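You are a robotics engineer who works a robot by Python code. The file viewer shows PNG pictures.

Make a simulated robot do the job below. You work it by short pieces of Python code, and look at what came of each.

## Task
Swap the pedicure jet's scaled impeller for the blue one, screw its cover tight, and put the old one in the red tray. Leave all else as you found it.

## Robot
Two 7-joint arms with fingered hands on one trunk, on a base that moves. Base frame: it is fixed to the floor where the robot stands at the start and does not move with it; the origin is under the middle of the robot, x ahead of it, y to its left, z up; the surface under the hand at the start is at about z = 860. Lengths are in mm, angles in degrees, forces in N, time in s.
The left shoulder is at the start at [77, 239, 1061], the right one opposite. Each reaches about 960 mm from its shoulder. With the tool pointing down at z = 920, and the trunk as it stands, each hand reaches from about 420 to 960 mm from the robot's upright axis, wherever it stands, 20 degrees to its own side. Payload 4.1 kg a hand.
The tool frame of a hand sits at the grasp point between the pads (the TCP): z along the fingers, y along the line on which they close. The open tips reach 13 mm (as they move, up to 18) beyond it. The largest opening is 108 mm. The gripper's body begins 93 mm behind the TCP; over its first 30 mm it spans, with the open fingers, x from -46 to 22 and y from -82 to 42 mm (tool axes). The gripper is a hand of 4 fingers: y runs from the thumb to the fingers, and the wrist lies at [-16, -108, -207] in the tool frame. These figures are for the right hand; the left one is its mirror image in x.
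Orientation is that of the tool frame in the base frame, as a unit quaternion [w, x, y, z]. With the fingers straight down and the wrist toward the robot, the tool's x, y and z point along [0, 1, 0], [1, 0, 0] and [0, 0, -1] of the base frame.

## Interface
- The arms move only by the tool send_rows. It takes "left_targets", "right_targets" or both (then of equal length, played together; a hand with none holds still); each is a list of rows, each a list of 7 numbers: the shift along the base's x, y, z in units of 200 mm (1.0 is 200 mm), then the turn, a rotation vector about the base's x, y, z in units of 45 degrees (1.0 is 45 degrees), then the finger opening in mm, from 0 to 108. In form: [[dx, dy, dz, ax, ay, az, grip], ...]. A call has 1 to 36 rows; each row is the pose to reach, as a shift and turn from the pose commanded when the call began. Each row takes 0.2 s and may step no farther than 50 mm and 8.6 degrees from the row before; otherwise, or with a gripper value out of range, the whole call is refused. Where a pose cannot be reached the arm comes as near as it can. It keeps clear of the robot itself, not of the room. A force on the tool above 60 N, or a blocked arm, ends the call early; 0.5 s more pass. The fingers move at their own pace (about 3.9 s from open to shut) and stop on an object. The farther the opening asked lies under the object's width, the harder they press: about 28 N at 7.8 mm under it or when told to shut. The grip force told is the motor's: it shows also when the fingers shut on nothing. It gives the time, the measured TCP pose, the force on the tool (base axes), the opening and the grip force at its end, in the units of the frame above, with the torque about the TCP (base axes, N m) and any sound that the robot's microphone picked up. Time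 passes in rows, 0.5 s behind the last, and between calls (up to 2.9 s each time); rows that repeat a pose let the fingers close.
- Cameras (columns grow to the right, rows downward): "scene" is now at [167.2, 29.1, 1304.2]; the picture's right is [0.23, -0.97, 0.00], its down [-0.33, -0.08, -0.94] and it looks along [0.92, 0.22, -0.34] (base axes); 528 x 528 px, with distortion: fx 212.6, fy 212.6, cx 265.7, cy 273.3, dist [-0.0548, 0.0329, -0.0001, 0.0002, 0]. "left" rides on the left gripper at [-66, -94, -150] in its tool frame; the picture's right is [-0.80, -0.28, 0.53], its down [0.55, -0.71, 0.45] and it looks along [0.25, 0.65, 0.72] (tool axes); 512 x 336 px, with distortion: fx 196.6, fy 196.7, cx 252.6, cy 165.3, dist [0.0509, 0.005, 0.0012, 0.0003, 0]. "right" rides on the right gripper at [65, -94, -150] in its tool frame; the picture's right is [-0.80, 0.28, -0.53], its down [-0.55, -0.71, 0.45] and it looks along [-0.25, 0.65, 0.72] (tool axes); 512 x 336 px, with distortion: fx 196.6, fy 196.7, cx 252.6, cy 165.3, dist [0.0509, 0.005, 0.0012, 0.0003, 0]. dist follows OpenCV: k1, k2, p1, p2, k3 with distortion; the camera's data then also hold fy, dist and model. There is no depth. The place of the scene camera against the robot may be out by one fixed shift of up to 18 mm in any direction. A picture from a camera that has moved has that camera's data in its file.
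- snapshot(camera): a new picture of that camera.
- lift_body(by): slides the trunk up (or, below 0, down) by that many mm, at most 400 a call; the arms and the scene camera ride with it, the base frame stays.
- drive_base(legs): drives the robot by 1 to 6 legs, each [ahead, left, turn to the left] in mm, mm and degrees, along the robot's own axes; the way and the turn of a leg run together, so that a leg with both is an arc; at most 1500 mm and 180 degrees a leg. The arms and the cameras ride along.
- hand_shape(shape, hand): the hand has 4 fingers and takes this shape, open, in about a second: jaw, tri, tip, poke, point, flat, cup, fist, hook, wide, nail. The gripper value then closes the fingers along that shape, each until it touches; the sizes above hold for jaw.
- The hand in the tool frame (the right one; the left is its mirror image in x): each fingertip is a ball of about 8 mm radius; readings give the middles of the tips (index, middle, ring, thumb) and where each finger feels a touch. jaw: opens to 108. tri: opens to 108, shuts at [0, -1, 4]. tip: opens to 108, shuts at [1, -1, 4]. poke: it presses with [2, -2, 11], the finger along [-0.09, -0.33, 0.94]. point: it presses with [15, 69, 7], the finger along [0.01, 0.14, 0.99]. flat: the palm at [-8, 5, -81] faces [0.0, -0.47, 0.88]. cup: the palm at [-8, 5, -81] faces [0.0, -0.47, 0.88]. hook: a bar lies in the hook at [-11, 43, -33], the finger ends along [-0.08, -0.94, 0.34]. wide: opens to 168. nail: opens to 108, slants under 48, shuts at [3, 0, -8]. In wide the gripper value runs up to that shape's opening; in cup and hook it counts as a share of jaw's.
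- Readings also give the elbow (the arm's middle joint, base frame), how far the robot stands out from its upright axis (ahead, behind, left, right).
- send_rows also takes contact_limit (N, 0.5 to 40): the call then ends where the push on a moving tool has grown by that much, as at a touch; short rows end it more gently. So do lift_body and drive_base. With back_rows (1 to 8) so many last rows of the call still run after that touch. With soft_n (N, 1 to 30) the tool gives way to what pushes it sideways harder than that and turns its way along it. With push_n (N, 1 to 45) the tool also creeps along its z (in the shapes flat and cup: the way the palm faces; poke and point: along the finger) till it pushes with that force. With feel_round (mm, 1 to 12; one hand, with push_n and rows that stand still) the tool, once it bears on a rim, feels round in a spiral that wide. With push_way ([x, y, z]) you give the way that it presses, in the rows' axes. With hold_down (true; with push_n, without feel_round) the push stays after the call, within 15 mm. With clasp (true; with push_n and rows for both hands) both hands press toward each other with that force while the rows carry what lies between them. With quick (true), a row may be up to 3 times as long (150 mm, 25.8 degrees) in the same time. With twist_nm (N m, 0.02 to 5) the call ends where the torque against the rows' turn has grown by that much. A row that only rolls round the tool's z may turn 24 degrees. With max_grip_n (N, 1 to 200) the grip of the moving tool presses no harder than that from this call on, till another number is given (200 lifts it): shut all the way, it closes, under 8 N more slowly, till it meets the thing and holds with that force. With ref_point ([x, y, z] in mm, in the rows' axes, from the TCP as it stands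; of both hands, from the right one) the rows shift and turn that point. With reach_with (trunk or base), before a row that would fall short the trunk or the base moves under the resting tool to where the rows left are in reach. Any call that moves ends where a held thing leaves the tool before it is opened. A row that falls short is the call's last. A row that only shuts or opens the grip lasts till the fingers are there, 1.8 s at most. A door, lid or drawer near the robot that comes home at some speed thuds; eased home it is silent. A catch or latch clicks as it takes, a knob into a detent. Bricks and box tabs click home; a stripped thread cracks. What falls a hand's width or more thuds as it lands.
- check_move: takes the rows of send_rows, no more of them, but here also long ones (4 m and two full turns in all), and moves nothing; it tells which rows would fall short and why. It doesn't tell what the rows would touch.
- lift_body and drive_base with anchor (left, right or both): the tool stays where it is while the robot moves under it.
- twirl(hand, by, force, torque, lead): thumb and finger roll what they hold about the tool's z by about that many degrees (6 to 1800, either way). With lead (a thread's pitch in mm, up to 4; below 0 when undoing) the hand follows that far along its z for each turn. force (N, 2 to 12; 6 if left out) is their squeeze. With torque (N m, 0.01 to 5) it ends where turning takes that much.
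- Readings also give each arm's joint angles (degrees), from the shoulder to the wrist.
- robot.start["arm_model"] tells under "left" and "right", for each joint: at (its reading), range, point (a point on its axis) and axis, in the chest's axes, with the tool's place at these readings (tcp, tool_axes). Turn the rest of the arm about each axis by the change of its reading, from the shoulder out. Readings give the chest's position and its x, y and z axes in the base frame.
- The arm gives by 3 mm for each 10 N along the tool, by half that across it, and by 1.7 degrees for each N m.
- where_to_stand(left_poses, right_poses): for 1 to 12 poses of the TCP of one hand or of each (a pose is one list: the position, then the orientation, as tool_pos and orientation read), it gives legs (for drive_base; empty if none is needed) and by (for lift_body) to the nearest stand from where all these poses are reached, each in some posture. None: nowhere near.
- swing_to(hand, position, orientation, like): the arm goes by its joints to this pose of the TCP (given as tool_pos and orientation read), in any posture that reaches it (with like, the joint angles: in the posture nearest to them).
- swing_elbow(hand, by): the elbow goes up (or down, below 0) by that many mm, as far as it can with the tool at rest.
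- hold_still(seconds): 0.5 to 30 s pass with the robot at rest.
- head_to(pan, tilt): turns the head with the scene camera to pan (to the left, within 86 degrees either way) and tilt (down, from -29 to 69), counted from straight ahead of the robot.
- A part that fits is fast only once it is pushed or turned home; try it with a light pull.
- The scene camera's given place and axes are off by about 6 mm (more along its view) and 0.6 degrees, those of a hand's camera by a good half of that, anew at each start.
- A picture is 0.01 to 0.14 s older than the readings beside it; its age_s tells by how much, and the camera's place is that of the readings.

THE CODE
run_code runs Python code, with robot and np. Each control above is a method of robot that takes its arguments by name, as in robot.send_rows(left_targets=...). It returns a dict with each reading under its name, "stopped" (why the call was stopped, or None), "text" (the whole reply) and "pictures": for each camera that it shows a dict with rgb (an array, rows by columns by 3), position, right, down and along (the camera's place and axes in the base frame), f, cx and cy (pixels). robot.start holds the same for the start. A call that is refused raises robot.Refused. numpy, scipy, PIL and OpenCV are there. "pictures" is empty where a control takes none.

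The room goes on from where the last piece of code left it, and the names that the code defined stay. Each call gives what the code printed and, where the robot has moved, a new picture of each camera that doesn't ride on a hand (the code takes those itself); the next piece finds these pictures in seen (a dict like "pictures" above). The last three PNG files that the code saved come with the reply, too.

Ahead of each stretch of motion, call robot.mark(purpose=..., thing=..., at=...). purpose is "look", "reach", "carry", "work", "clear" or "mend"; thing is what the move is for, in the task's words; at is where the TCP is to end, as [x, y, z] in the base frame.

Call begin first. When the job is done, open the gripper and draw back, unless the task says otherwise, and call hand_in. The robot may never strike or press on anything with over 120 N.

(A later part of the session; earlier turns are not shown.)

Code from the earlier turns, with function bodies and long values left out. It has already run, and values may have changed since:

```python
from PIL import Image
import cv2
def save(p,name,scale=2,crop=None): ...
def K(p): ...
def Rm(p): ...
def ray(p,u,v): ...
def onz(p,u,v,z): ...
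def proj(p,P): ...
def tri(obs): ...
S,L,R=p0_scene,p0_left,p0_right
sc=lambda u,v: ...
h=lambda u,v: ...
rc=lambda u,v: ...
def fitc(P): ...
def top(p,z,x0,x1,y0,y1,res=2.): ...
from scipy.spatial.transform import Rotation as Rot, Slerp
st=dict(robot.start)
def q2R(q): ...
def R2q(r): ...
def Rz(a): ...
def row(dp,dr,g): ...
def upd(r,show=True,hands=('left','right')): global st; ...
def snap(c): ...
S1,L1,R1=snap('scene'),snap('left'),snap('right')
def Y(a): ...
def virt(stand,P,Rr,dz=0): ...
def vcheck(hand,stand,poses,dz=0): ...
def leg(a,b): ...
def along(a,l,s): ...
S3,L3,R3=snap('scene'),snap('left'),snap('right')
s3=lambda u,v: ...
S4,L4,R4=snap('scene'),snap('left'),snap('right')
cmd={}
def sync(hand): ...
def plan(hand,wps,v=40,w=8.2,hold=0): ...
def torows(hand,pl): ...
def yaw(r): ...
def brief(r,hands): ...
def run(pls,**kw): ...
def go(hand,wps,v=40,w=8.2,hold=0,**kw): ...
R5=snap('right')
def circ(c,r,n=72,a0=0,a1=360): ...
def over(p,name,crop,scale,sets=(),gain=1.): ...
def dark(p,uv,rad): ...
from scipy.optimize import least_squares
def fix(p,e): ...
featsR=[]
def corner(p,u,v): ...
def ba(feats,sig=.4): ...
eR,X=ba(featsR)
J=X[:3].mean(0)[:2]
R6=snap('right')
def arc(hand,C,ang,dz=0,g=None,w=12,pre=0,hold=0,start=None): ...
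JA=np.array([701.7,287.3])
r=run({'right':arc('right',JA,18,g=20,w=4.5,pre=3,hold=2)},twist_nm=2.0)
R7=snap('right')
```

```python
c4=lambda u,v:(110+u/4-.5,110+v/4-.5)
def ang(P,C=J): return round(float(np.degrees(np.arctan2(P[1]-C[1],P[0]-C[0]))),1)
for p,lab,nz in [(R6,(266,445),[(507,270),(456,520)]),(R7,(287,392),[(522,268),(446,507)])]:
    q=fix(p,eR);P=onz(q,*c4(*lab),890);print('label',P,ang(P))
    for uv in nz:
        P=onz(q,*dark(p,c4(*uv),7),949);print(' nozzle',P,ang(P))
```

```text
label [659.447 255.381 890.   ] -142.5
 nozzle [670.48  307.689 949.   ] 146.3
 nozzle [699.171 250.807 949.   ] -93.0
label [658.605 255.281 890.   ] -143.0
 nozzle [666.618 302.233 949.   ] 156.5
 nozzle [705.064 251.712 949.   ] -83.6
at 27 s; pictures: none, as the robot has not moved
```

```python
r=run({'right':arc('right',JA,76,dz=1.8,w=9.5)},twist_nm=1.2)
R8=snap('right')
if not r['stopped'] and np.linalg.norm(r['right_ft_force'])<10:
    r=run({'right':arc('right',JA,80,dz=1.0,w=10,hold=2)},twist_nm=1.2)
R9=snap('right');save(R9,'a.png',4,(110,110,330,336))
```

```text
right pos [704.1, 285.5, 964.3] yaw -161.0 z [ 0.  0. -1.] F [2.7, -1.1, 5.1] T [0.02, 0.01, -0.07] gap 30.8 gf 28.1
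  tips [[9.1, 22.7, 4.2], [-9.6, 25.7, 4.3], [-26.9, -3.8, -71.3], [-1.1, -24.1, 3.4]] q [121.2, 18.3, -111.3, 86.0, -90.8, 68.4, -65.1] elbow [664.5, 572.7, 1363.5]
  t 29.1 stopped None {'right_touch': [[7.9, 18.8, 4.0], [-8.8, 20.6, 3.7], None, [-1.9, -18.4, 2.9]], "right joints allow a turn about the tool's z of": [300.0, -80.0]}
right pos [703.4, 289.3, 964.7] yaw -80.8 z [ 0.  0. -1.] F [2.8, 2.5, -0.5] T [-0.01, -0.03, -0.06] gap 30.8 gf 28.0
  tips [[10.3, 23.1, 4.4], [-9.4, 25.6, 4.4], [-26.9, -3.8, -71.3], [-0.3, -23.4, 1.8]] q [105.6, 38.7, -102.9, 92.3, -81.1, 30.5, -161.1] elbow [539.2, 670.6, 1303.4]
  t 31.6 stopped None {'left_mean force': [0.24, 0.12, 0.13], 'right_mean force': [4.25, 1.6, 0.19], 'right_touch': [[8.4, 19.1, 3.9], [-8.5, 21.2, 4.0], None, [-2.3, -18.4, 2.4]], "right joints allow a turn about the tool's z of": [360.0, 0.0]}
at 32 s; pictures: scene, a.png
```

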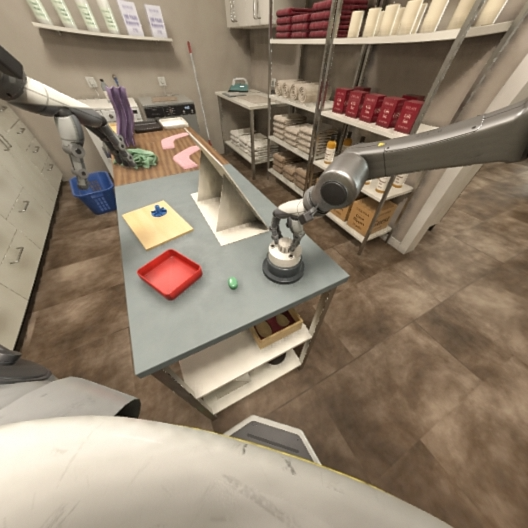

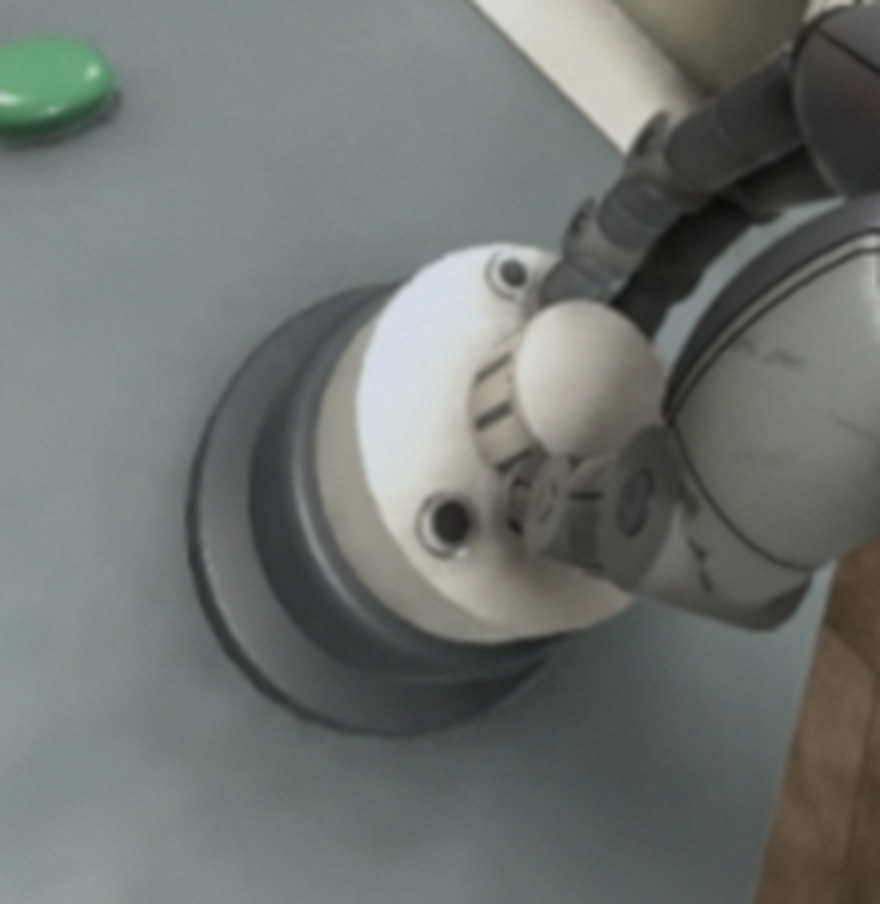

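```python
def rewind(ang,C,up=4,dz=0,gopen=55,gshut=20):
    p,r_,g=cmd['right']
    pl=[(p,r_,gopen)]
    s=np.sign(ang)
    pl+=arc('right',C,s*8,dz=up,w=10,start=pl[-1])
    pl+=arc('right',C,ang-s*16,w=20,start=pl[-1])
    pl+=arc('right',C,s*8,dz=dz-up,w=8,start=pl[-1])
    pl+=[pl[-1],(pl[-1][0],pl[-1][1],gshut)]
    return pl
try:
    r=run({'right':rewind(-174,JA)})
except robot.Refused as e: print(e)
```

```text
right pos [699.2, 284.8, 963.1] yaw 105.1 z [ 0.002  0.002 -1.   ] F [-0.6, 1.7, 0.0] T [0.02, 0.0, 0.0] gap 34.9 gf 28.1
  tips [[10.6, 24.8, 3.9], [-10.3, 27.0, 4.2], [-26.7, -6.4, -65.9], [-1.2, -22.6, 2.4]] q [110.9, 2.2, -119.2, 40.2, -48.9, 108.1, -16.3] elbow [704.9, 510.2, 1259.3]
  t 36.8 stopped None {'left_mean force': [0.33, -0.17, 0.26], 'right_mean force': [-0.37, 1.07, 0.22], 'right_touch': [[7.7, 21.5, 3.7], [-8.6, 22.1, 4.9], None, [-1.4, -17.5, 2.1]], "right joints allow a turn about the tool's z of": [220.0, -180.0]}
at 37 s; pictures: scene
```

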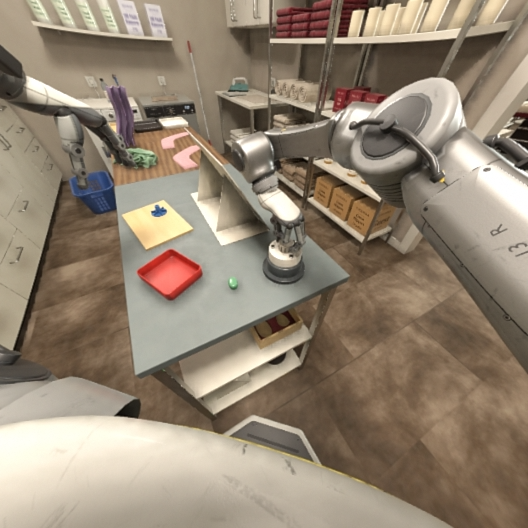

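```python
r=run({'right':arc('right',JA-[.6,.6],174,dz=2.5,w=14,hold=1)},twist_nm=0.8)
if not r['stopped']:
    P_off=[np.array(st['right_tool_pos']),q2R(st['right_orientation'])]
    R10=snap('right')
    r=go('right',[(cmd['right'][0]+[0,0,5],None,None)],v=1.5,hold=1,contact_limit=5)
R11=snap('right');save(R11,'a.png',4,(110,110,330,336))
```

```text
right pos [703.6, 289.6, 964.6] yaw -80.6 z [-0.     0.006 -1.   ] F [5.2, 3.6, 0.0] T [-0.03, -0.04, -0.08] gap 32.7 gf 28.0
  tips [[10.3, 22.5, 3.9], [-9.2, 25.6, 3.7], [-27.0, -5.1, -71.6], [-1.7, -24.7, 1.4]] q [106.3, 38.4, -104.0, 92.0, -79.3, 30.0, -162.5] elbow [541.5, 670.2, 1310.0]
  t 40.0 stopped None {'right_touch': [[9.8, 19.9, 3.7], [-8.4, 21.3, 3.7], None, [-2.1, -18.7, 1.8]], "right joints allow a turn about the tool's z of": [360.0, 0.0]}
right pos [703.8, 289.6, 964.7] yaw -80.5 z [-0.002  0.004 -1.   ] F [2.7, 1.5, 0.3] T [0.02, -0.06, -0.09] gap 32.5 gf 28.1
  tips [[10.3, 22.5, 3.9], [-9.2, 25.6, 3.7], [-27.0, -5.1, -71.6], [-1.5, -24.2, 1.6]] q [106.2, 38.5, -103.9, 92.0, -79.5, 30.0, -162.6] elbow [541.2, 670.8, 1310.0]
  t 41.4 stopped stopped in row 4 (right hand): the force on the tool changed by as much as was asked; the commanded pose now lies on the row's line, as far along as the tool got {'right_touch': [[8.7, 19.2, 3.8], [-8.9, 21.0, 3.7], None, [-2.0, -19.1, 2.4]], "right joints allow a turn about the tool's z of": [360.0, 0.0], 'stopped in row 4 (right hand)': "the force on the tool changed by as much as was asked; the commanded pose now lies on the row's line, as far along as the tool got"}
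at 41 s; pictures: scene, a.png
```

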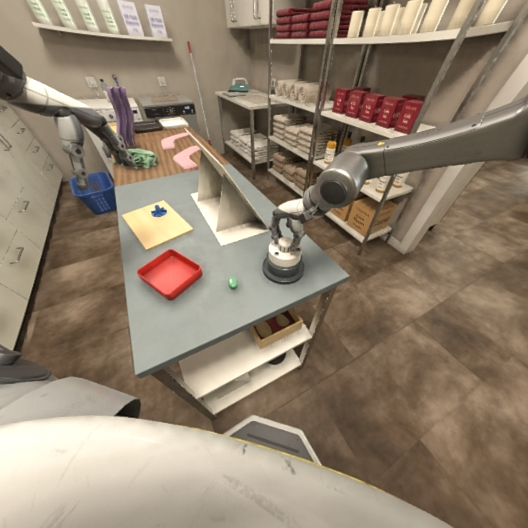

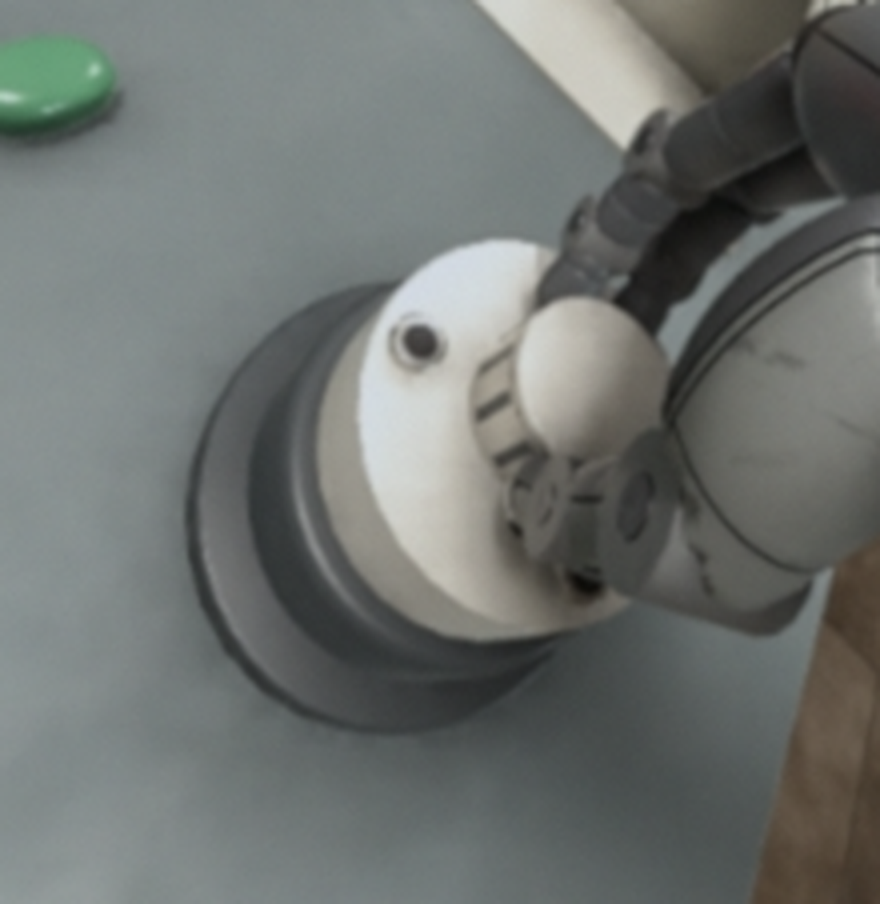

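```python
r=run({'right':rewind(-174,JA,up=5,dz=1.5)})
if not r['stopped']:
    r=run({'right':arc('right',JA,174,dz=3,w=14,hold=2)},twist_nm=0.8)
R12=snap('right');save(R12,'a.png',4,(110,110,330,336))
```

```text
right pos [696.6, 282.7, 967.7] yaw 105.1 z [-0.002 -0.002 -1.   ] F [-2.5, 3.3, 0.4] T [0.1, 0.03, -0.06] gap 30.5 gf 27.9
  tips [[10.3, 22.5, 3.9], [-8.6, 29.0, 4.4], [-26.6, -8.5, -66.1], [-1.0, -20.0, 2.0]] q [111.4, 1.8, -121.0, 39.1, -47.5, 108.2, -17.4] elbow [709.1, 506.8, 1258.3]
  t 47.6 stopped None {'left_mean force': [-0.08, 0.04, -0.01], 'right_mean force': [-0.73, 1.39, 0.14], 'right_touch': [[6.8, 19.6, 3.5], [-7.4, 24.4, 5.9], None, [-2.3, -15.6, 2.0]], "right joints allow a turn about the tool's z of": [220.0, -170.0]}
right pos [704.6, 292.1, 969.8] yaw -80.7 z [ 0.001  0.008 -1.   ] F [9.2, 8.5, -2.1] T [0.06, -0.08, -0.05] gap 28.9 gf 28.3
  tips [[10.0, 19.5, 4.7], [-9.0, 25.6, 3.8], [-27.8, -3.9, -70.5], [-1.5, -24.5, 3.4]] q [107.2, 38.4, -104.8, 92.1, -78.1, 29.7, -162.7] elbow [542.3, 667.8, 1313.6]
  t 51.1 stopped None {'left_mean force': [0.08, 0.23, -0.27], 'right_mean force': [9.24, 8.11, -1.34], 'right_touch': [[7.2, 16.7, 4.1], [-8.4, 21.1, 3.6], None, [-2.9, -19.3, 2.5]], "right joints allow a turn about the tool's z of": [120.0, 0.0]}
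at 51 s; pictures: scene, a.png
```

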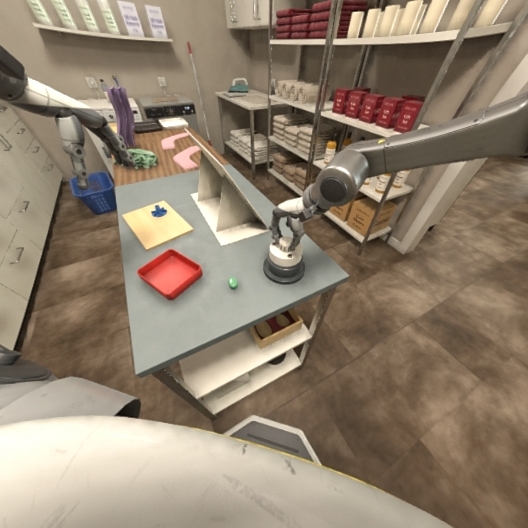

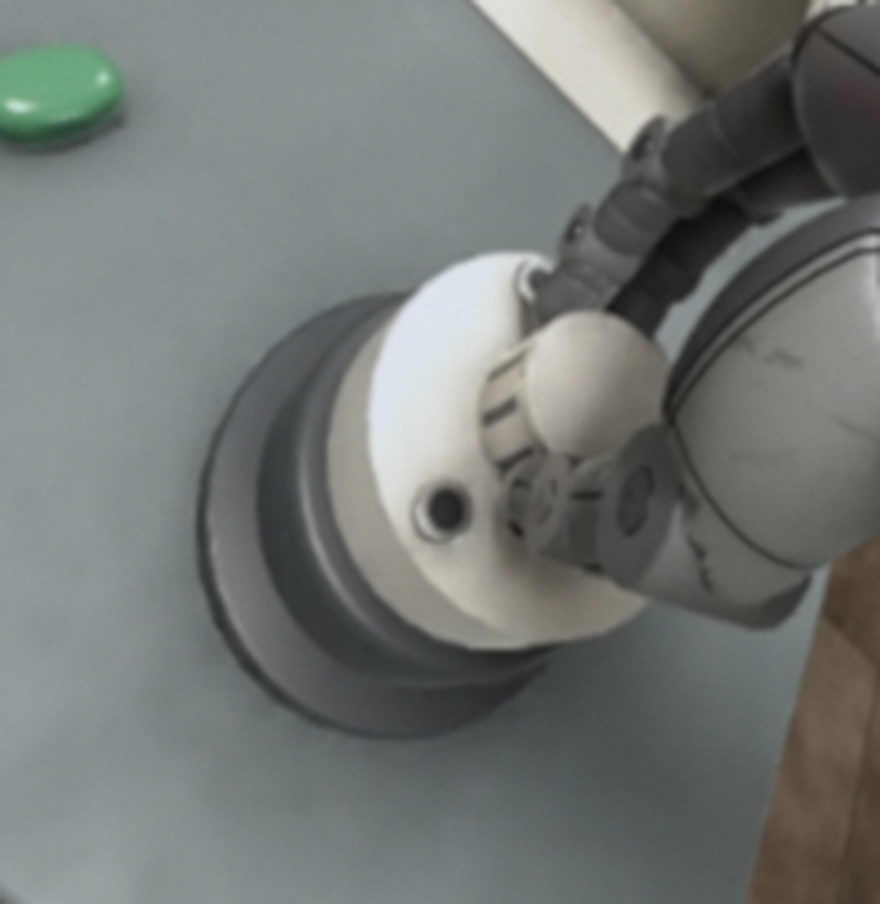

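```python
r=go('right',[(cmd['right'][0]+[4.2,5,0],None,None)],v=4,hold=1)
P_off=[np.array(st['right_tool_pos']),q2R(st['right_orientation'])];R13=snap('right')
keep=cmd['right'][0].copy()
r=go('right',[(cmd['right'][0]+[0,0,7],None,None)],v=1.5,hold=1,contact_limit=6)
R14=snap('right');save(R14,'a.png',4,(110,110,330,336))
```

```text
right pos [706.1, 292.5, 969.3] yaw -81.2 z [ 0.001  0.008 -1.   ] F [0.4, 0.1, -2.8] T [0.01, -0.02, 0.07] gap 29.0 gf 28.1
  tips [[10.0, 19.5, 4.7], [-10.1, 27.6, 4.2], [-27.8, -3.9, -70.5], [-1.5, -23.6, 2.1]] q [107.8, 38.6, -105.2, 93.0, -79.0, 29.4, -161.1] elbow [546.8, 671.4, 1320.9]
  t 52.2 stopped None {'right_touch': [[7.6, 17.0, 3.7], [-8.1, 22.1, 4.1], None, [-2.3, -17.8, 1.9]], "right joints allow a turn about the tool's z of": [120.0, 0.0]}
right pos [706.1, 292.9, 969.3] yaw -81.1 z [ 0.003  0.008 -1.   ] F [-1.9, -0.1, -2.9] T [0.01, 0.01, 0.07] gap 28.9 gf 28.3
  tips [[10.9, 20.4, 3.7], [-10.1, 27.6, 4.2], [-27.8, -3.9, -70.5], [-0.8, -23.4, 3.2]] q [107.8, 38.6, -105.1, 93.0, -79.1, 29.4, -160.9] elbow [547.6, 673.0, 1319.6]
  t 53.6 stopped stopped in row 4 (right hand): the force on the tool changed by as much as was asked; the commanded pose now lies on the row's line, as far along as the tool got {'right_touch': [[7.4, 16.7, 4.3], [-8.9, 23.1, 4.2], None, [-2.9, -17.8, 2.9]], "right joints allow a turn about the tool's z of": [360.0, 0.0], 'stopped in row 4 (right hand)': "the force on the tool changed by as much as was asked; the commanded pose now lies on the row's line, as far along as the tool got"}
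at 54 s; pictures: scene, a.png
```

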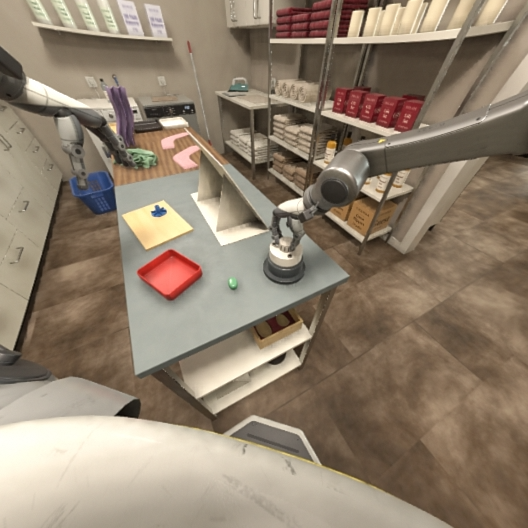

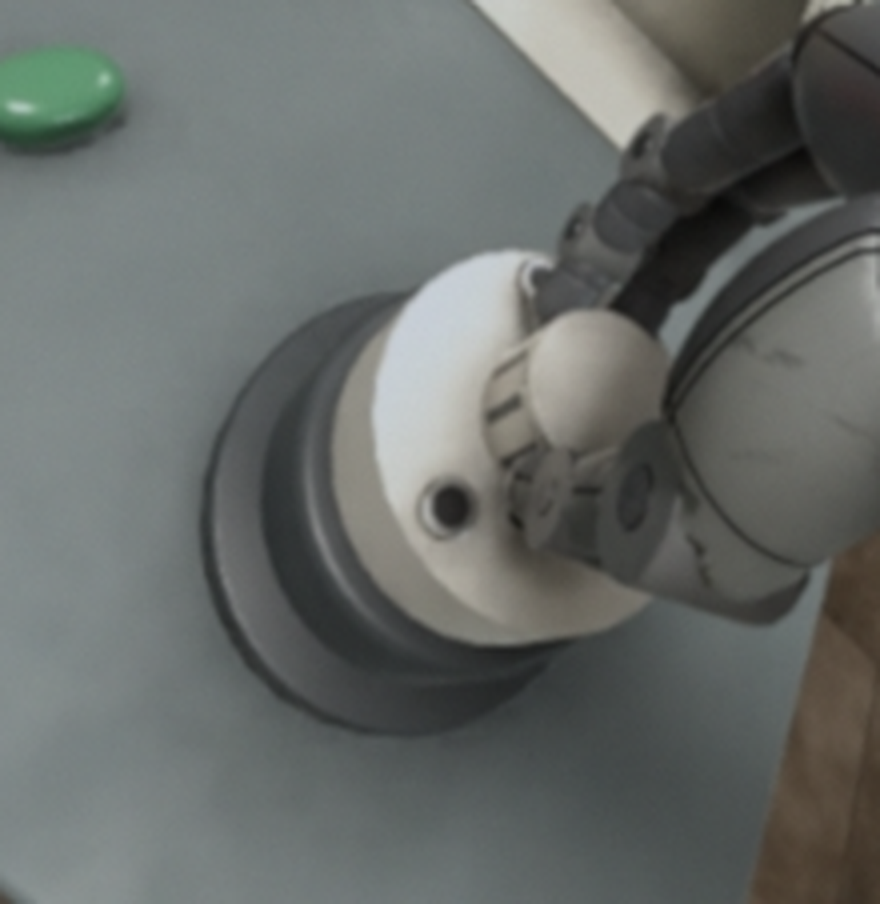

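```python
from scipy.ndimage import map_coordinates, gaussian_filter
def edges(p,c,r,a0,a1,n=24,span=3.,sign=0,chan=None):
    g=p['rgb'].astype(float).mean(2) if chan is None else chan
    A=proj(p,circ(c,r,n,a0,a1));B=proj(p,circ(c,r,n,a0+1,a1+1));O=proj(p,circ(c,r+1,n,a0,a1));out=[]
    for a,b,o in zip(A,B,O):
        t=(b-a)/np.linalg.norm(b-a);nn=np.array([t[1],-t[0]]);nn*=np.sign(nn@(o-a))
        s=np.arange(-span,span+.01,.1);v=np.mean([map_coordinates(g,[a[1]+s*nn[1]+k*t[1],a[0]+s*nn[0]+k*t[0]],order=3) for k in(-1,0,1)],0)
        d=np.gradient(gaussian_filter(v,4));d=np.abs(d) if sign==0 else d*sign
        out.append(a+nn*s[np.argmax(d)])
    return np.array(out)
for nm,p,z in [('R9',R9,947),('R11',R11,948.5),('R14',R14,950)]:
    q=fix(p,eR);E=edges(q,[702,287.5,z],47.3,-50,50,sign=-1)
    f=lambda zz:np.mean([np.linalg.norm(onz(q,*e,zz)[:2]-[702,287.5]) for e in E])
    Eb=edges(q,[702,287.5,863],67,-10,110,sign=1)
    print(nm,[round(f(zz),2) for zz in (945,950)],fitc([onz(q,*e,863) for e in Eb]),np.mean([np.linalg.norm(onz(q,*e,863)[:2]-[702,287.5]) for e in Eb]))
S5=snap('scene')
Image.fromarray(np.hstack([np.array(Image.fromarray(p['rgb']).crop((255,225,315,290)).resize((600,650),Image.BICUBIC)) for p in (S4,S5)])).save('a.png')
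```

```text
R9 [np.float64(46.68), np.float64(46.6)] (array([700.6, 285.3]), np.float64(67.3), 0.29) 65.1804139675191
R11 [np.float64(46.66), np.float64(46.5)] (array([700.3, 285.8]), np.float64(67.3), 0.22) 65.37310511882399
R14 [np.float64(45.64), np.float64(45.55)] (array([699.8, 286.9]), np.float64(66.7), 0.13) 65.03706074299737
at 54 s; pictures: a.png
```

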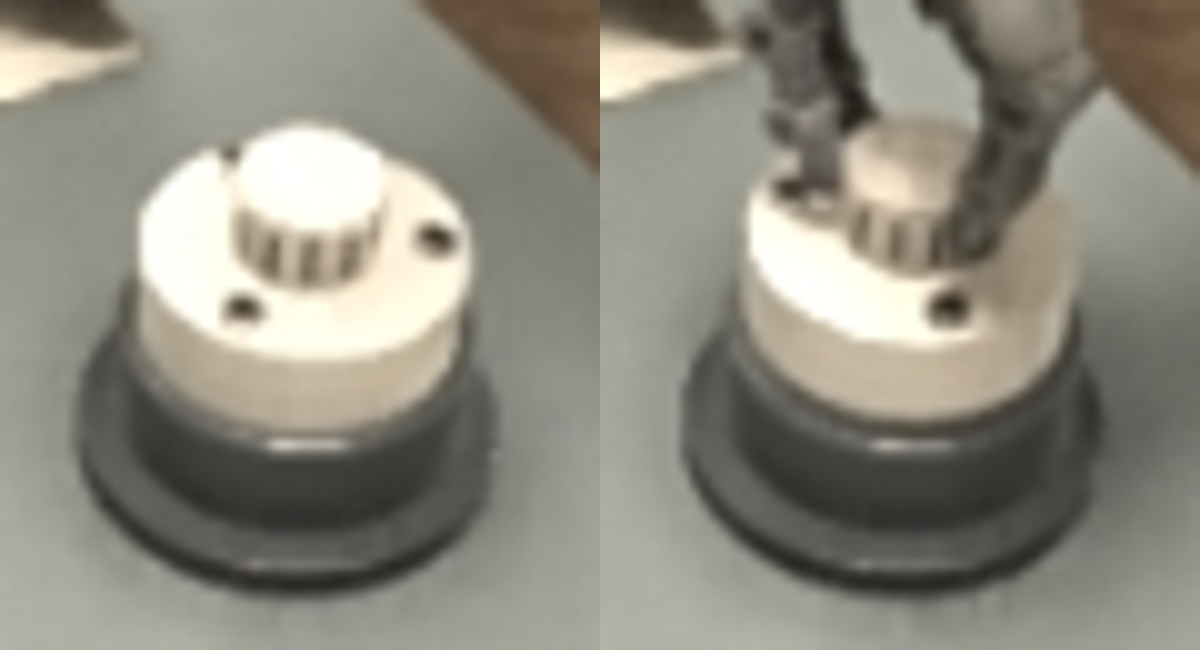

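```python
def shift_to(pl,P,i0=1,i1=4):
    d=np.array(P)-pl[-1][0]
    return [(p+d*np.clip((i-i0+1)/(i1-i0+1),0,1),r_,g) for i,(p,r_,g) in enumerate(pl)]
JA=np.array([702.2,287.5])
r=run({'right':shift_to(rewind(-174,JA,up=5),[702.0,287.0,968.0])})
if not r['stopped']:
    sync('right')
    r=run({'right':arc('right',JA,174,dz=3.5,w=14,hold=2)},twist_nm=0.8)
R12=snap('right');save(R12,'a.png',4,(110,110,330,336))
```

```text
Traceback (most recent call last):
  File "code28", line 6, in <module>
    r=run({'right':shift_to(rewind(-174,JA,up=5),[702.0,287.0,968.0])})
  File "code16", line 33, in run
    r=robot.send_rows(**a,**kw);upd(r,False)
Refused: row 3 steps farther than a row can; nothing moved
at 54 s; pictures: scene
```

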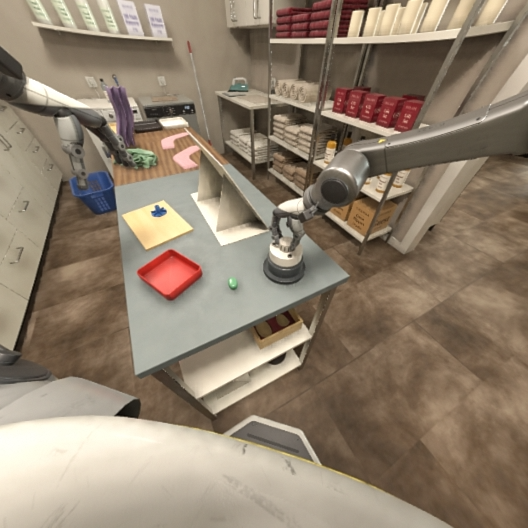

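```python
def rewind2(ang,P,up=4,gopen=56,gshut=20):
    p,r_,g=cmd['right'];s=np.sign(ang);P=np.array(P,float)
    U=np.array([P[0],P[1],max(p[2],P[2])+up])
    pl=[(p,r_,gopen),(U,Rz(s*8)*r_,gopen)]
    pl+=arc('right',U,ang-s*16,w=20,start=pl[-1])
    e=Rz(ang)*r_
    return pl+[(P,e,gopen),(P,e,gopen),(P,e,gshut)]
r=run({'right':rewind2(-174,[702.0,287.0,968.0])})
if not r['stopped']:
    sync('right')
    r=run({'right':arc('right',JA,174,dz=3.5,w=14,hold=2)},twist_nm=0.8)
R12=snap('right');save(R12,'a.png',4,(110,110,330,336))
```

```text
right pos [703.0, 286.7, 968.5] yaw 104.9 z [-0.002  0.002 -1.   ] F [0.3, 4.2, 0.4] T [0.09, 0.02, -0.02] gap 32.6 gf 28.1
  tips [[9.7, 28.3, 4.4], [-10.5, 26.4, 3.8], [-27.9, -6.9, -66.1], [-0.3, -22.6, 2.1]] q [113.6, 1.7, -125.1, 41.9, -42.7, 105.8, -17.4] elbow [713.4, 509.2, 1271.5]
  t 58.9 stopped None {'left_mean force': [-0.19, 0.23, -0.21], 'right_mean force': [0.03, 1.92, -0.06], 'right_touch': [[9.7, 22.8, 3.6], [-7.4, 21.6, 4.1], None, [-0.7, -15.9, 2.0]], "right joints allow a turn about the tool's z of": [220.0, -180.0]}
right pos [697.7, 288.6, 971.7] yaw -81.4 z [ 0.001  0.01  -1.   ] F [-3.5, 5.8, -0.9] T [0.05, 0.03, -0.04] gap 29.1 gf 27.2
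  tips [[9.2, 24.1, 4.1], [-10.2, 22.9, 4.3], [-26.6, -3.4, -71.4], [-2.2, -25.5, 2.6]] q [106.6, 38.7, -103.6, 91.6, -78.9, 31.0, -162.4] elbow [540.9, 669.3, 1312.7]
  t 62.4 stopped None {'left_mean force': [0.14, -0.3, -0.02], 'right_mean force': [-3.47, 6.54, -0.53], 'right_touch': [[7.8, 18.7, 4.3], [-8.3, 18.1, 3.6], None, [-1.6, -20.0, 3.3]], "right joints allow a turn about the tool's z of": [130.0, 0.0]}
at 62 s; pictures: scene, a.png
```

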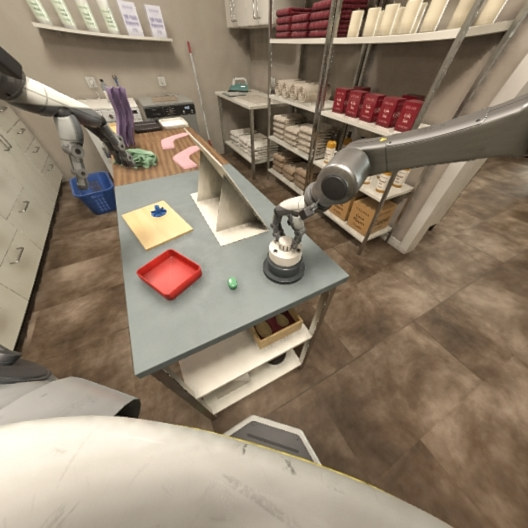

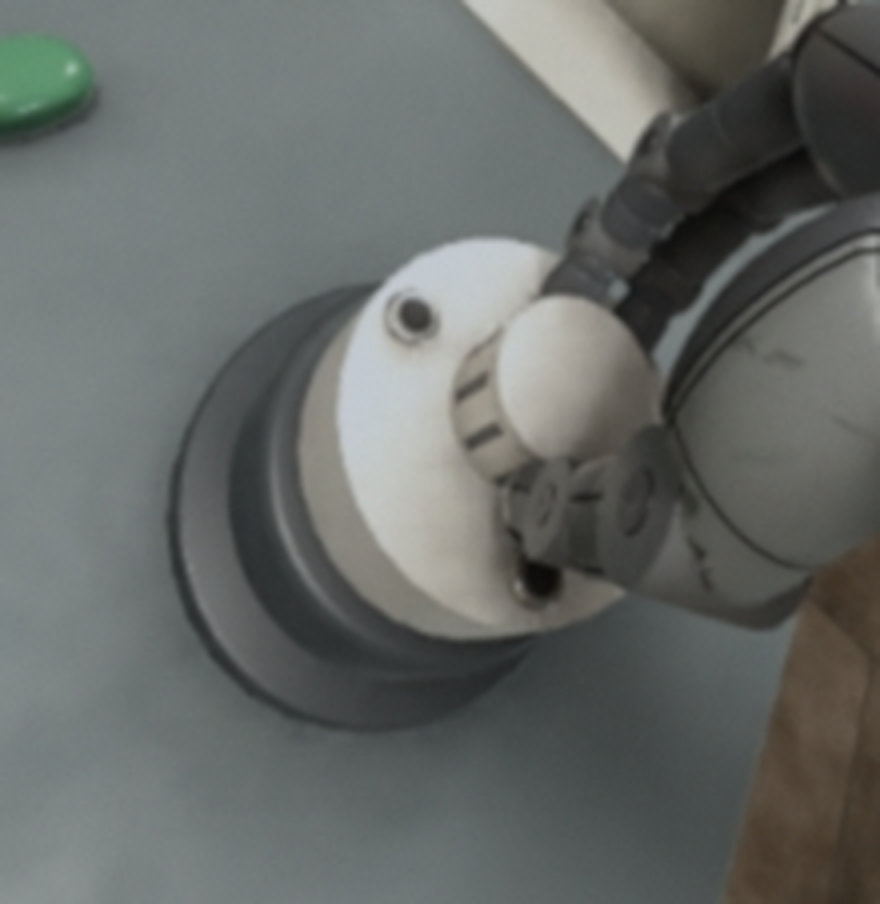

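```python
JA=np.array([701.1,287.4])
r=go('right',[(cmd['right'][0]+[-1.7,3.5,0],None,None)],v=4,hold=1)
P_off=[np.array(st['right_tool_pos']),q2R(st['right_orientation'])];R13=snap('right')
r=go('right',[(cmd['right'][0]+[0,0,8],None,None)],v=1.6,hold=1,contact_limit=6)
R14=snap('right');save(R14,'a.png',4,(110,110,330,336))
```

```text
right pos [697.2, 290.2, 971.0] yaw -81.2 z [ 0.003  0.008 -1.   ] F [-1.8, -0.2, -2.2] T [-0.01, 0.0, -0.06] gap 29.0 gf 27.6
  tips [[8.3, 25.0, 4.0], [-10.2, 22.9, 4.3], [-26.6, -3.4, -71.4], [-1.7, -24.4, 2.9]] q [106.2, 39.3, -103.3, 92.0, -78.7, 30.9, -163.1] elbow [536.6, 673.2, 1311.7]
  t 63.3 stopped None {'right_touch': [[9.0, 20.2, 4.7], [-8.2, 19.0, 4.1], None, [-1.3, -18.5, 2.4]], "right joints allow a turn about the tool's z of": [360.0, 0.0]}
right pos [696.9, 290.8, 970.9] yaw -81.2 z [ 0.002  0.006 -1.   ] F [0.6, -1.1, -2.6] T [-0.02, 0.02, -0.03] gap 29.6 gf 28.2
  tips [[9.0, 26.0, 3.5], [-10.0, 24.0, 4.9], [-26.6, -3.4, -71.4], [-0.5, -24.1, 2.4]] q [106.1, 39.4, -103.3, 92.1, -78.9, 30.8, -163.1] elbow [537.1, 676.0, 1309.0]
  t 64.3 stopped stopped in row 3 (right hand): the force on the tool changed by as much as was asked; the commanded pose now lies on the row's line, as far along as the tool got {'right_touch': [[8.9, 20.5, 3.6], [-7.8, 20.3, 4.4], None, [-1.4, -19.0, 2.0]], "right joints allow a turn about the tool's z of": [360.0, 0.0], 'stopped in row 3 (right hand)': "the force on the tool changed by as much as was asked; the commanded pose now lies on the row's line, as far along as the tool got"}
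at 64 s; pictures: scene, a.png
```

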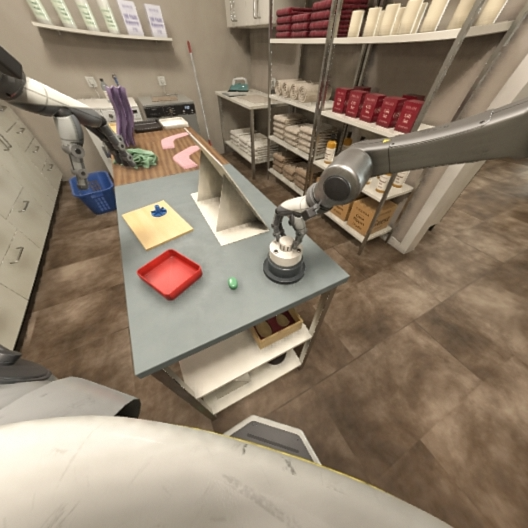

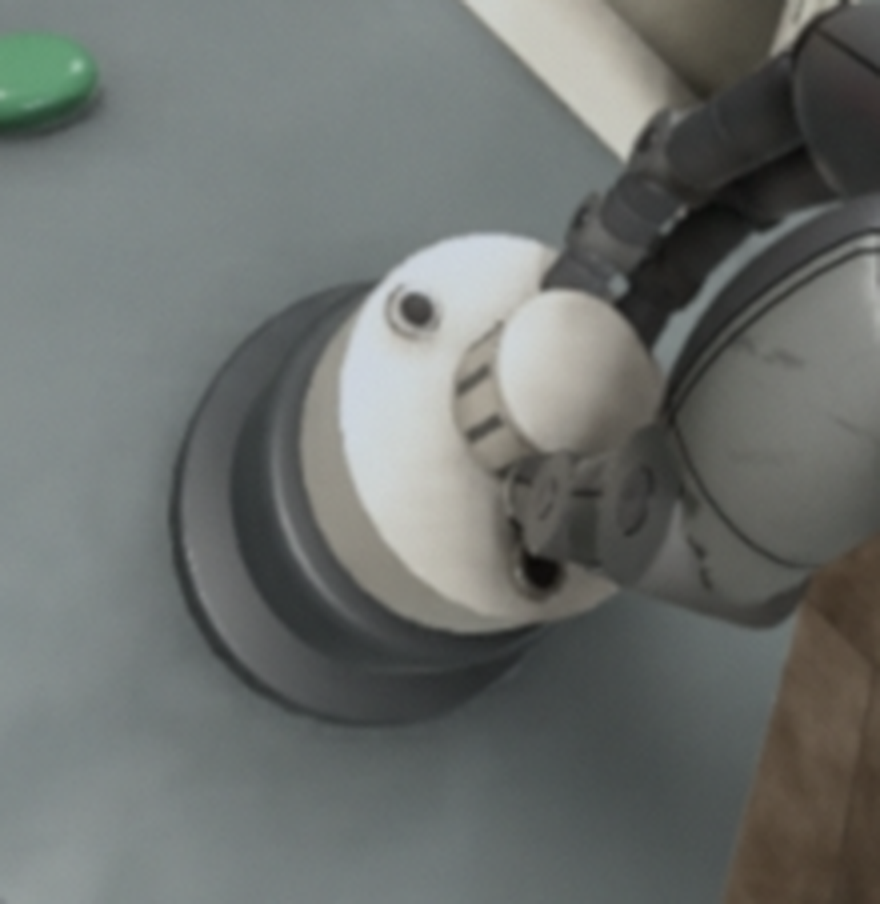

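```python
S6=snap('scene')
Image.fromarray(np.hstack([np.array(Image.fromarray(p['rgb']).crop((260,225,310,290)).resize((500,650),Image.BICUBIC)) for p in (S4,S5,S6)])).save('a.png')
def prof(p,r,zs,az=(52,58,64,46,40)):
    g=p['rgb'].astype(float).mean(2);o=[]
    for a in az:
        uv=proj(p,[[JA[0]+r*np.cos(np.radians(a)),JA[1]+r*np.sin(np.radians(a)),z] for z in zs]);o.append(map_coordinates(g,[uv[:,1],uv[:,0]],order=3))
    return np.mean(o,0)
from scipy.signal import find_peaks
def zedges(p):
    zs=np.arange(830,975,.1);v=prof(p,47,zs,(35,40,45,50));d=np.gradient(gaussian_filter(v,5));return [(round(zs[i],1),round(d[i]*10)) for i in find_peaks(abs(d),height=.3)[0]]
for p in (S4,S5,S6): print(zedges(p))
```

```text
[(np.float64(857.1), -12), (np.float64(868.2), 11), (np.float64(875.3), -4), (np.float64(886.3), -6), (np.float64(920.3), 20), (np.float64(925.7), -11), (np.float64(930.4), 10), (np.float64(956.3), 12)]
[(np.float64(857.3), -12), (np.float64(868.3), 11), (np.float64(875.2), -4), (np.float64(886.3), -6), (np.float64(920.2), 15), (np.float64(926.0), -17), (np.float64(933.7), 17), (np.float64(961.7), 14), (np.float64(970.8), -5)]
[(np.float64(857.5), -11), (np.float64(868.5), 12), (np.float64(875.1), -4), (np.float64(886.4), -6), (np.float64(920.5), 18), (np.float64(926.3), -18), (np.float64(934.6), 16), (np.float64(963.8), 15)]
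at 64 s; pictures: a.png
```

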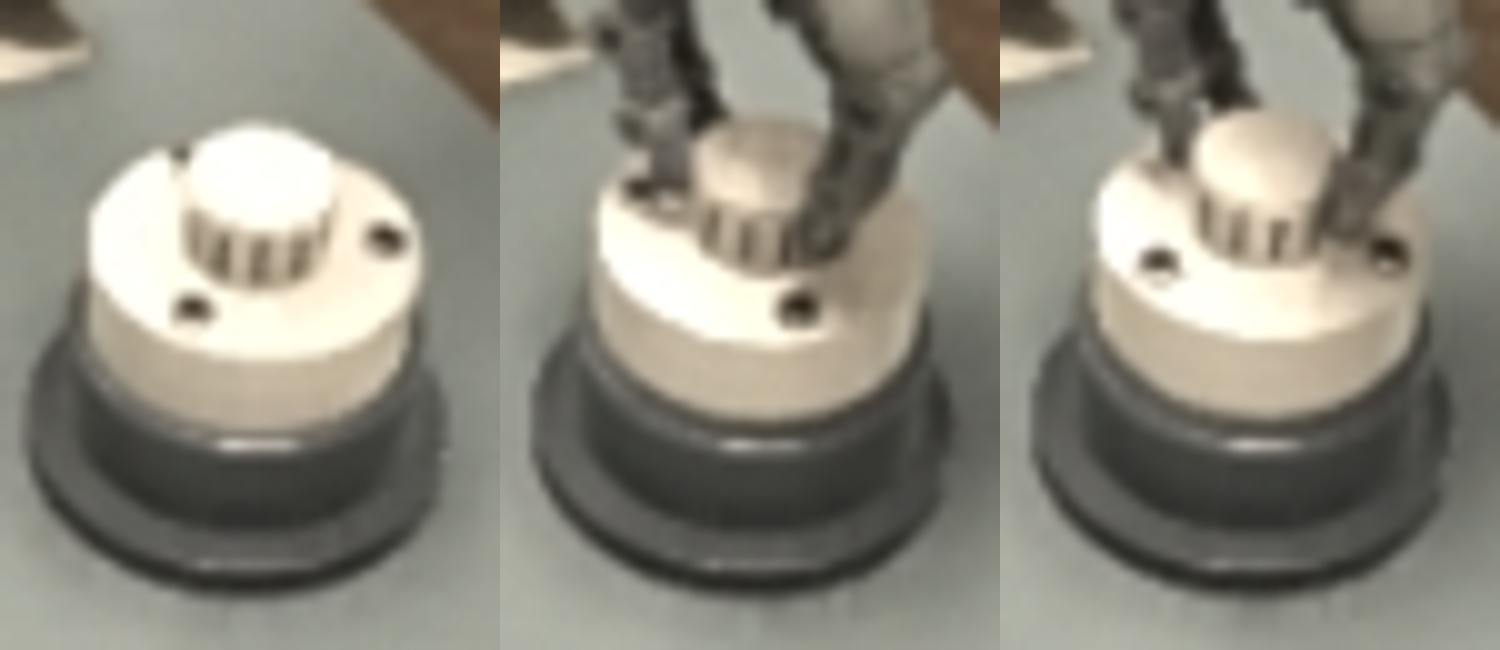

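```python
r=run({'right':rewind2(-174,[700.3,286.3,969.5])})
if not r['stopped']:
    sync('right')
    r=run({'right':arc('right',JA,174,dz=5.5,w=14,hold=2)},twist_nm=0.8)
R12=snap('right');save(R12,'a.png',4,(110,110,330,336));S7=snap('scene');print(zedges(S7))
```

```text
right pos [699.5, 288.0, 968.3] yaw 105.1 z [-0.004  0.003 -1.   ] F [0.4, 2.7, -0.5] T [0.03, 0.05, 0.05] gap 31.7 gf 27.9
  tips [[11.1, 24.8, 3.6], [-9.8, 24.9, 3.1], [-27.2, -6.7, -66.4], [-1.1, -22.8, 1.6]] q [112.5, 2.4, -121.7, 41.7, -46.1, 107.0, -16.4] elbow [709.0, 508.4, 1267.8]
  t 69.4 stopped None {'left_mean force': [0.01, -0.09, -0.01], 'right_mean force': [-0.28, 1.54, 0.3], 'right_touch': [[7.8, 20.8, 3.6], [-8.0, 20.8, 3.1], None, [-0.8, -18.0, 2.1]], "right joints allow a turn about the tool's z of": [220.0, -180.0]}
right pos [703.2, 285.8, 974.1] yaw -80.8 z [ 0.004  0.006 -1.   ] F [-0.6, 2.3, 0.2] T [0.13, 0.01, 0.03] gap 30.2 gf 28.3
  tips [[9.8, 24.2, 4.1], [-10.1, 23.9, 3.9], [-27.0, -5.6, -70.6], [-2.4, -24.7, 1.8]] q [106.9, 38.4, -103.3, 91.4, -78.0, 31.0, -163.2] elbow [541.6, 671.4, 1314.0]
  t 72.9 stopped None {'left_mean force': [0.06, -0.08, -0.14], 'right_mean force': [-0.29, 3.22, 0.08], 'right_touch': [[8.1, 20.7, 4.2], [-7.4, 20.4, 4.5], None, [-0.9, -18.9, 1.3]], "right joints allow a turn about the tool's z of": [110.0, 0.0]}
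[(np.float64(857.5), -12), (np.float64(868.3), 13), (np.float64(874.7), -7), (np.float64(886.2), -6), (np.float64(920.3), 13), (np.float64(926.0), -10), (np.float64(933.1), 6), (np.float64(938.8), -5), (np.float64(944.2), 16), (np.float64(971.8), 9)]
at 73 s; pictures: scene, a.png
```

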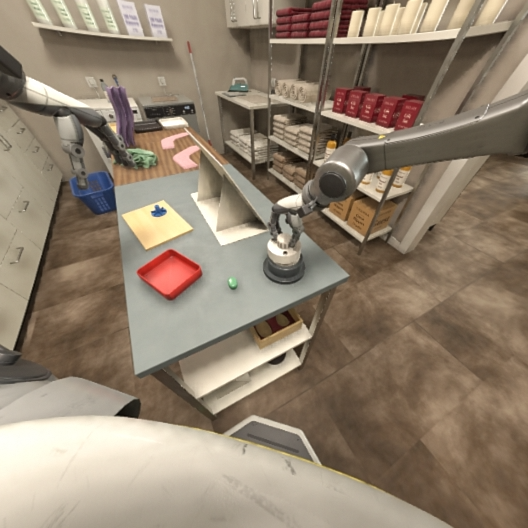

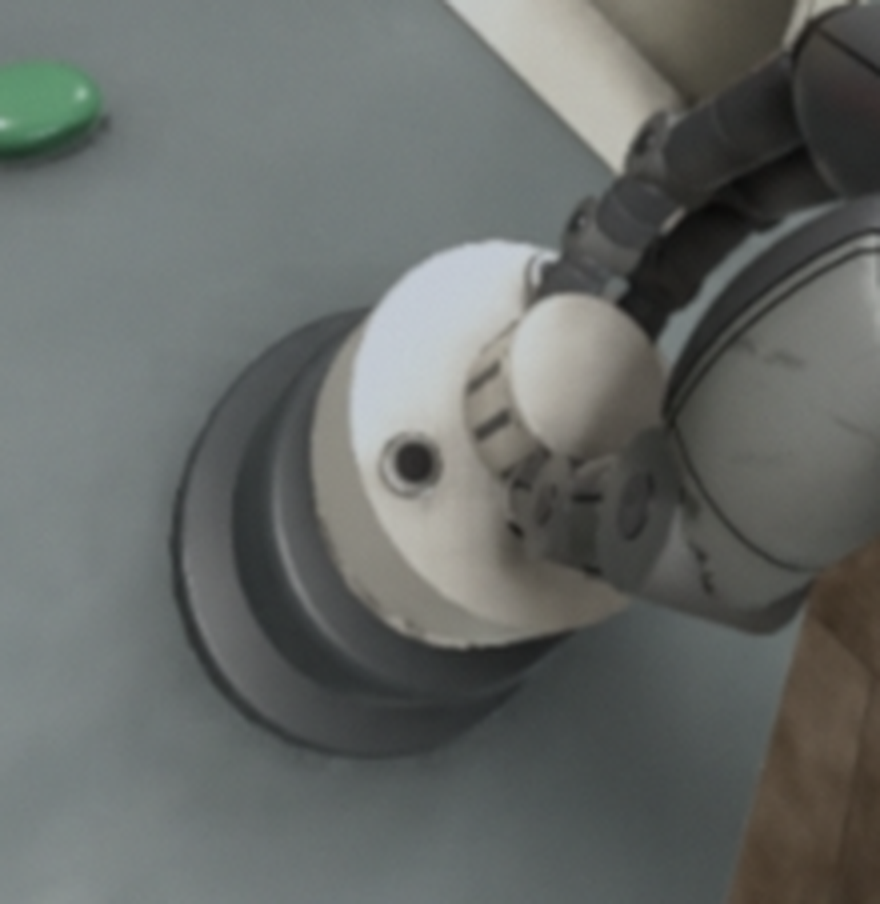

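```python
P_off=[np.array(st['right_tool_pos']),q2R(st['right_orientation'])];R_off=R12
robot.mark(purpose='carry',thing="the jet's cover, off and aside",at=[535,400,1040])
r=go('right',[(cmd['right'][0]+[0,1.8,3],None,None),(cmd['right'][0]+[0,1.8,20],None,None)],v=4,contact_limit=7)
if not r['stopped']:
    r=go('right',[([*cmd['right'][0][:2],1035],None,None,20),([535,400,1040],None,None,35)])
R15=snap('right');S8=snap('scene');save(R15,'a.png',2);save(S8,'b.png',12,(252,230,316,290))
```

```text
right pos [703.5, 287.4, 996.0] yaw -80.9 z [ 0.006  0.004 -1.   ] F [-0.4, -0.1, -1.6] T [0.0, 0.0, 0.03] gap 29.9 gf 28.2
  tips [[9.8, 24.2, 4.1], [-10.1, 23.9, 3.9], [-27.0, -5.6, -70.6], [-1.9, -23.9, 2.1]] q [108.6, 39.6, -102.9, 91.9, -75.7, 32.1, -164.2] elbow [544.3, 674.9, 1328.7]
  t 74.6 stopped None {'right_touch': [[7.7, 20.0, 3.5], [-6.9, 19.6, 4.1], None, [-1.3, -19.0, 2.3]], "right joints allow a turn about the tool's z of": [100.0, 0.0]}
right pos [636.4, 332.8, 1038.7] yaw -81.5 z [-0.     0.002 -1.   ] F [0.3, 0.7, -0.5] T [0.0, 0.0, 0.03] gap 29.9 gf 28.0
  tips [[9.8, 24.2, 4.1], [-10.1, 23.9, 3.9], [-27.0, -5.6, -70.6], [-1.9, -23.9, 2.1]] q [83.9, 47.7, -63.8, 93.2, -91.0, 61.5, -171.7] elbow [486.2, 747.5, 1205.4]
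  t 76.5 stopped None {'right_touch': [[8.4, 20.5, 4.4], [-7.1, 19.9, 3.9], None, [-1.3, -18.6, 2.1]], 'right hand out of reach, approached as far as the arm can': 'row 6 (row 6: joint 7 at its end (1 is at the shoulder); short by 20.0 mm and 0.0 degrees)', "right joints allow a turn about the tool's z of": [360.0, 0.0]}
at 77 s; pictures: scene, a.png, b.png
```

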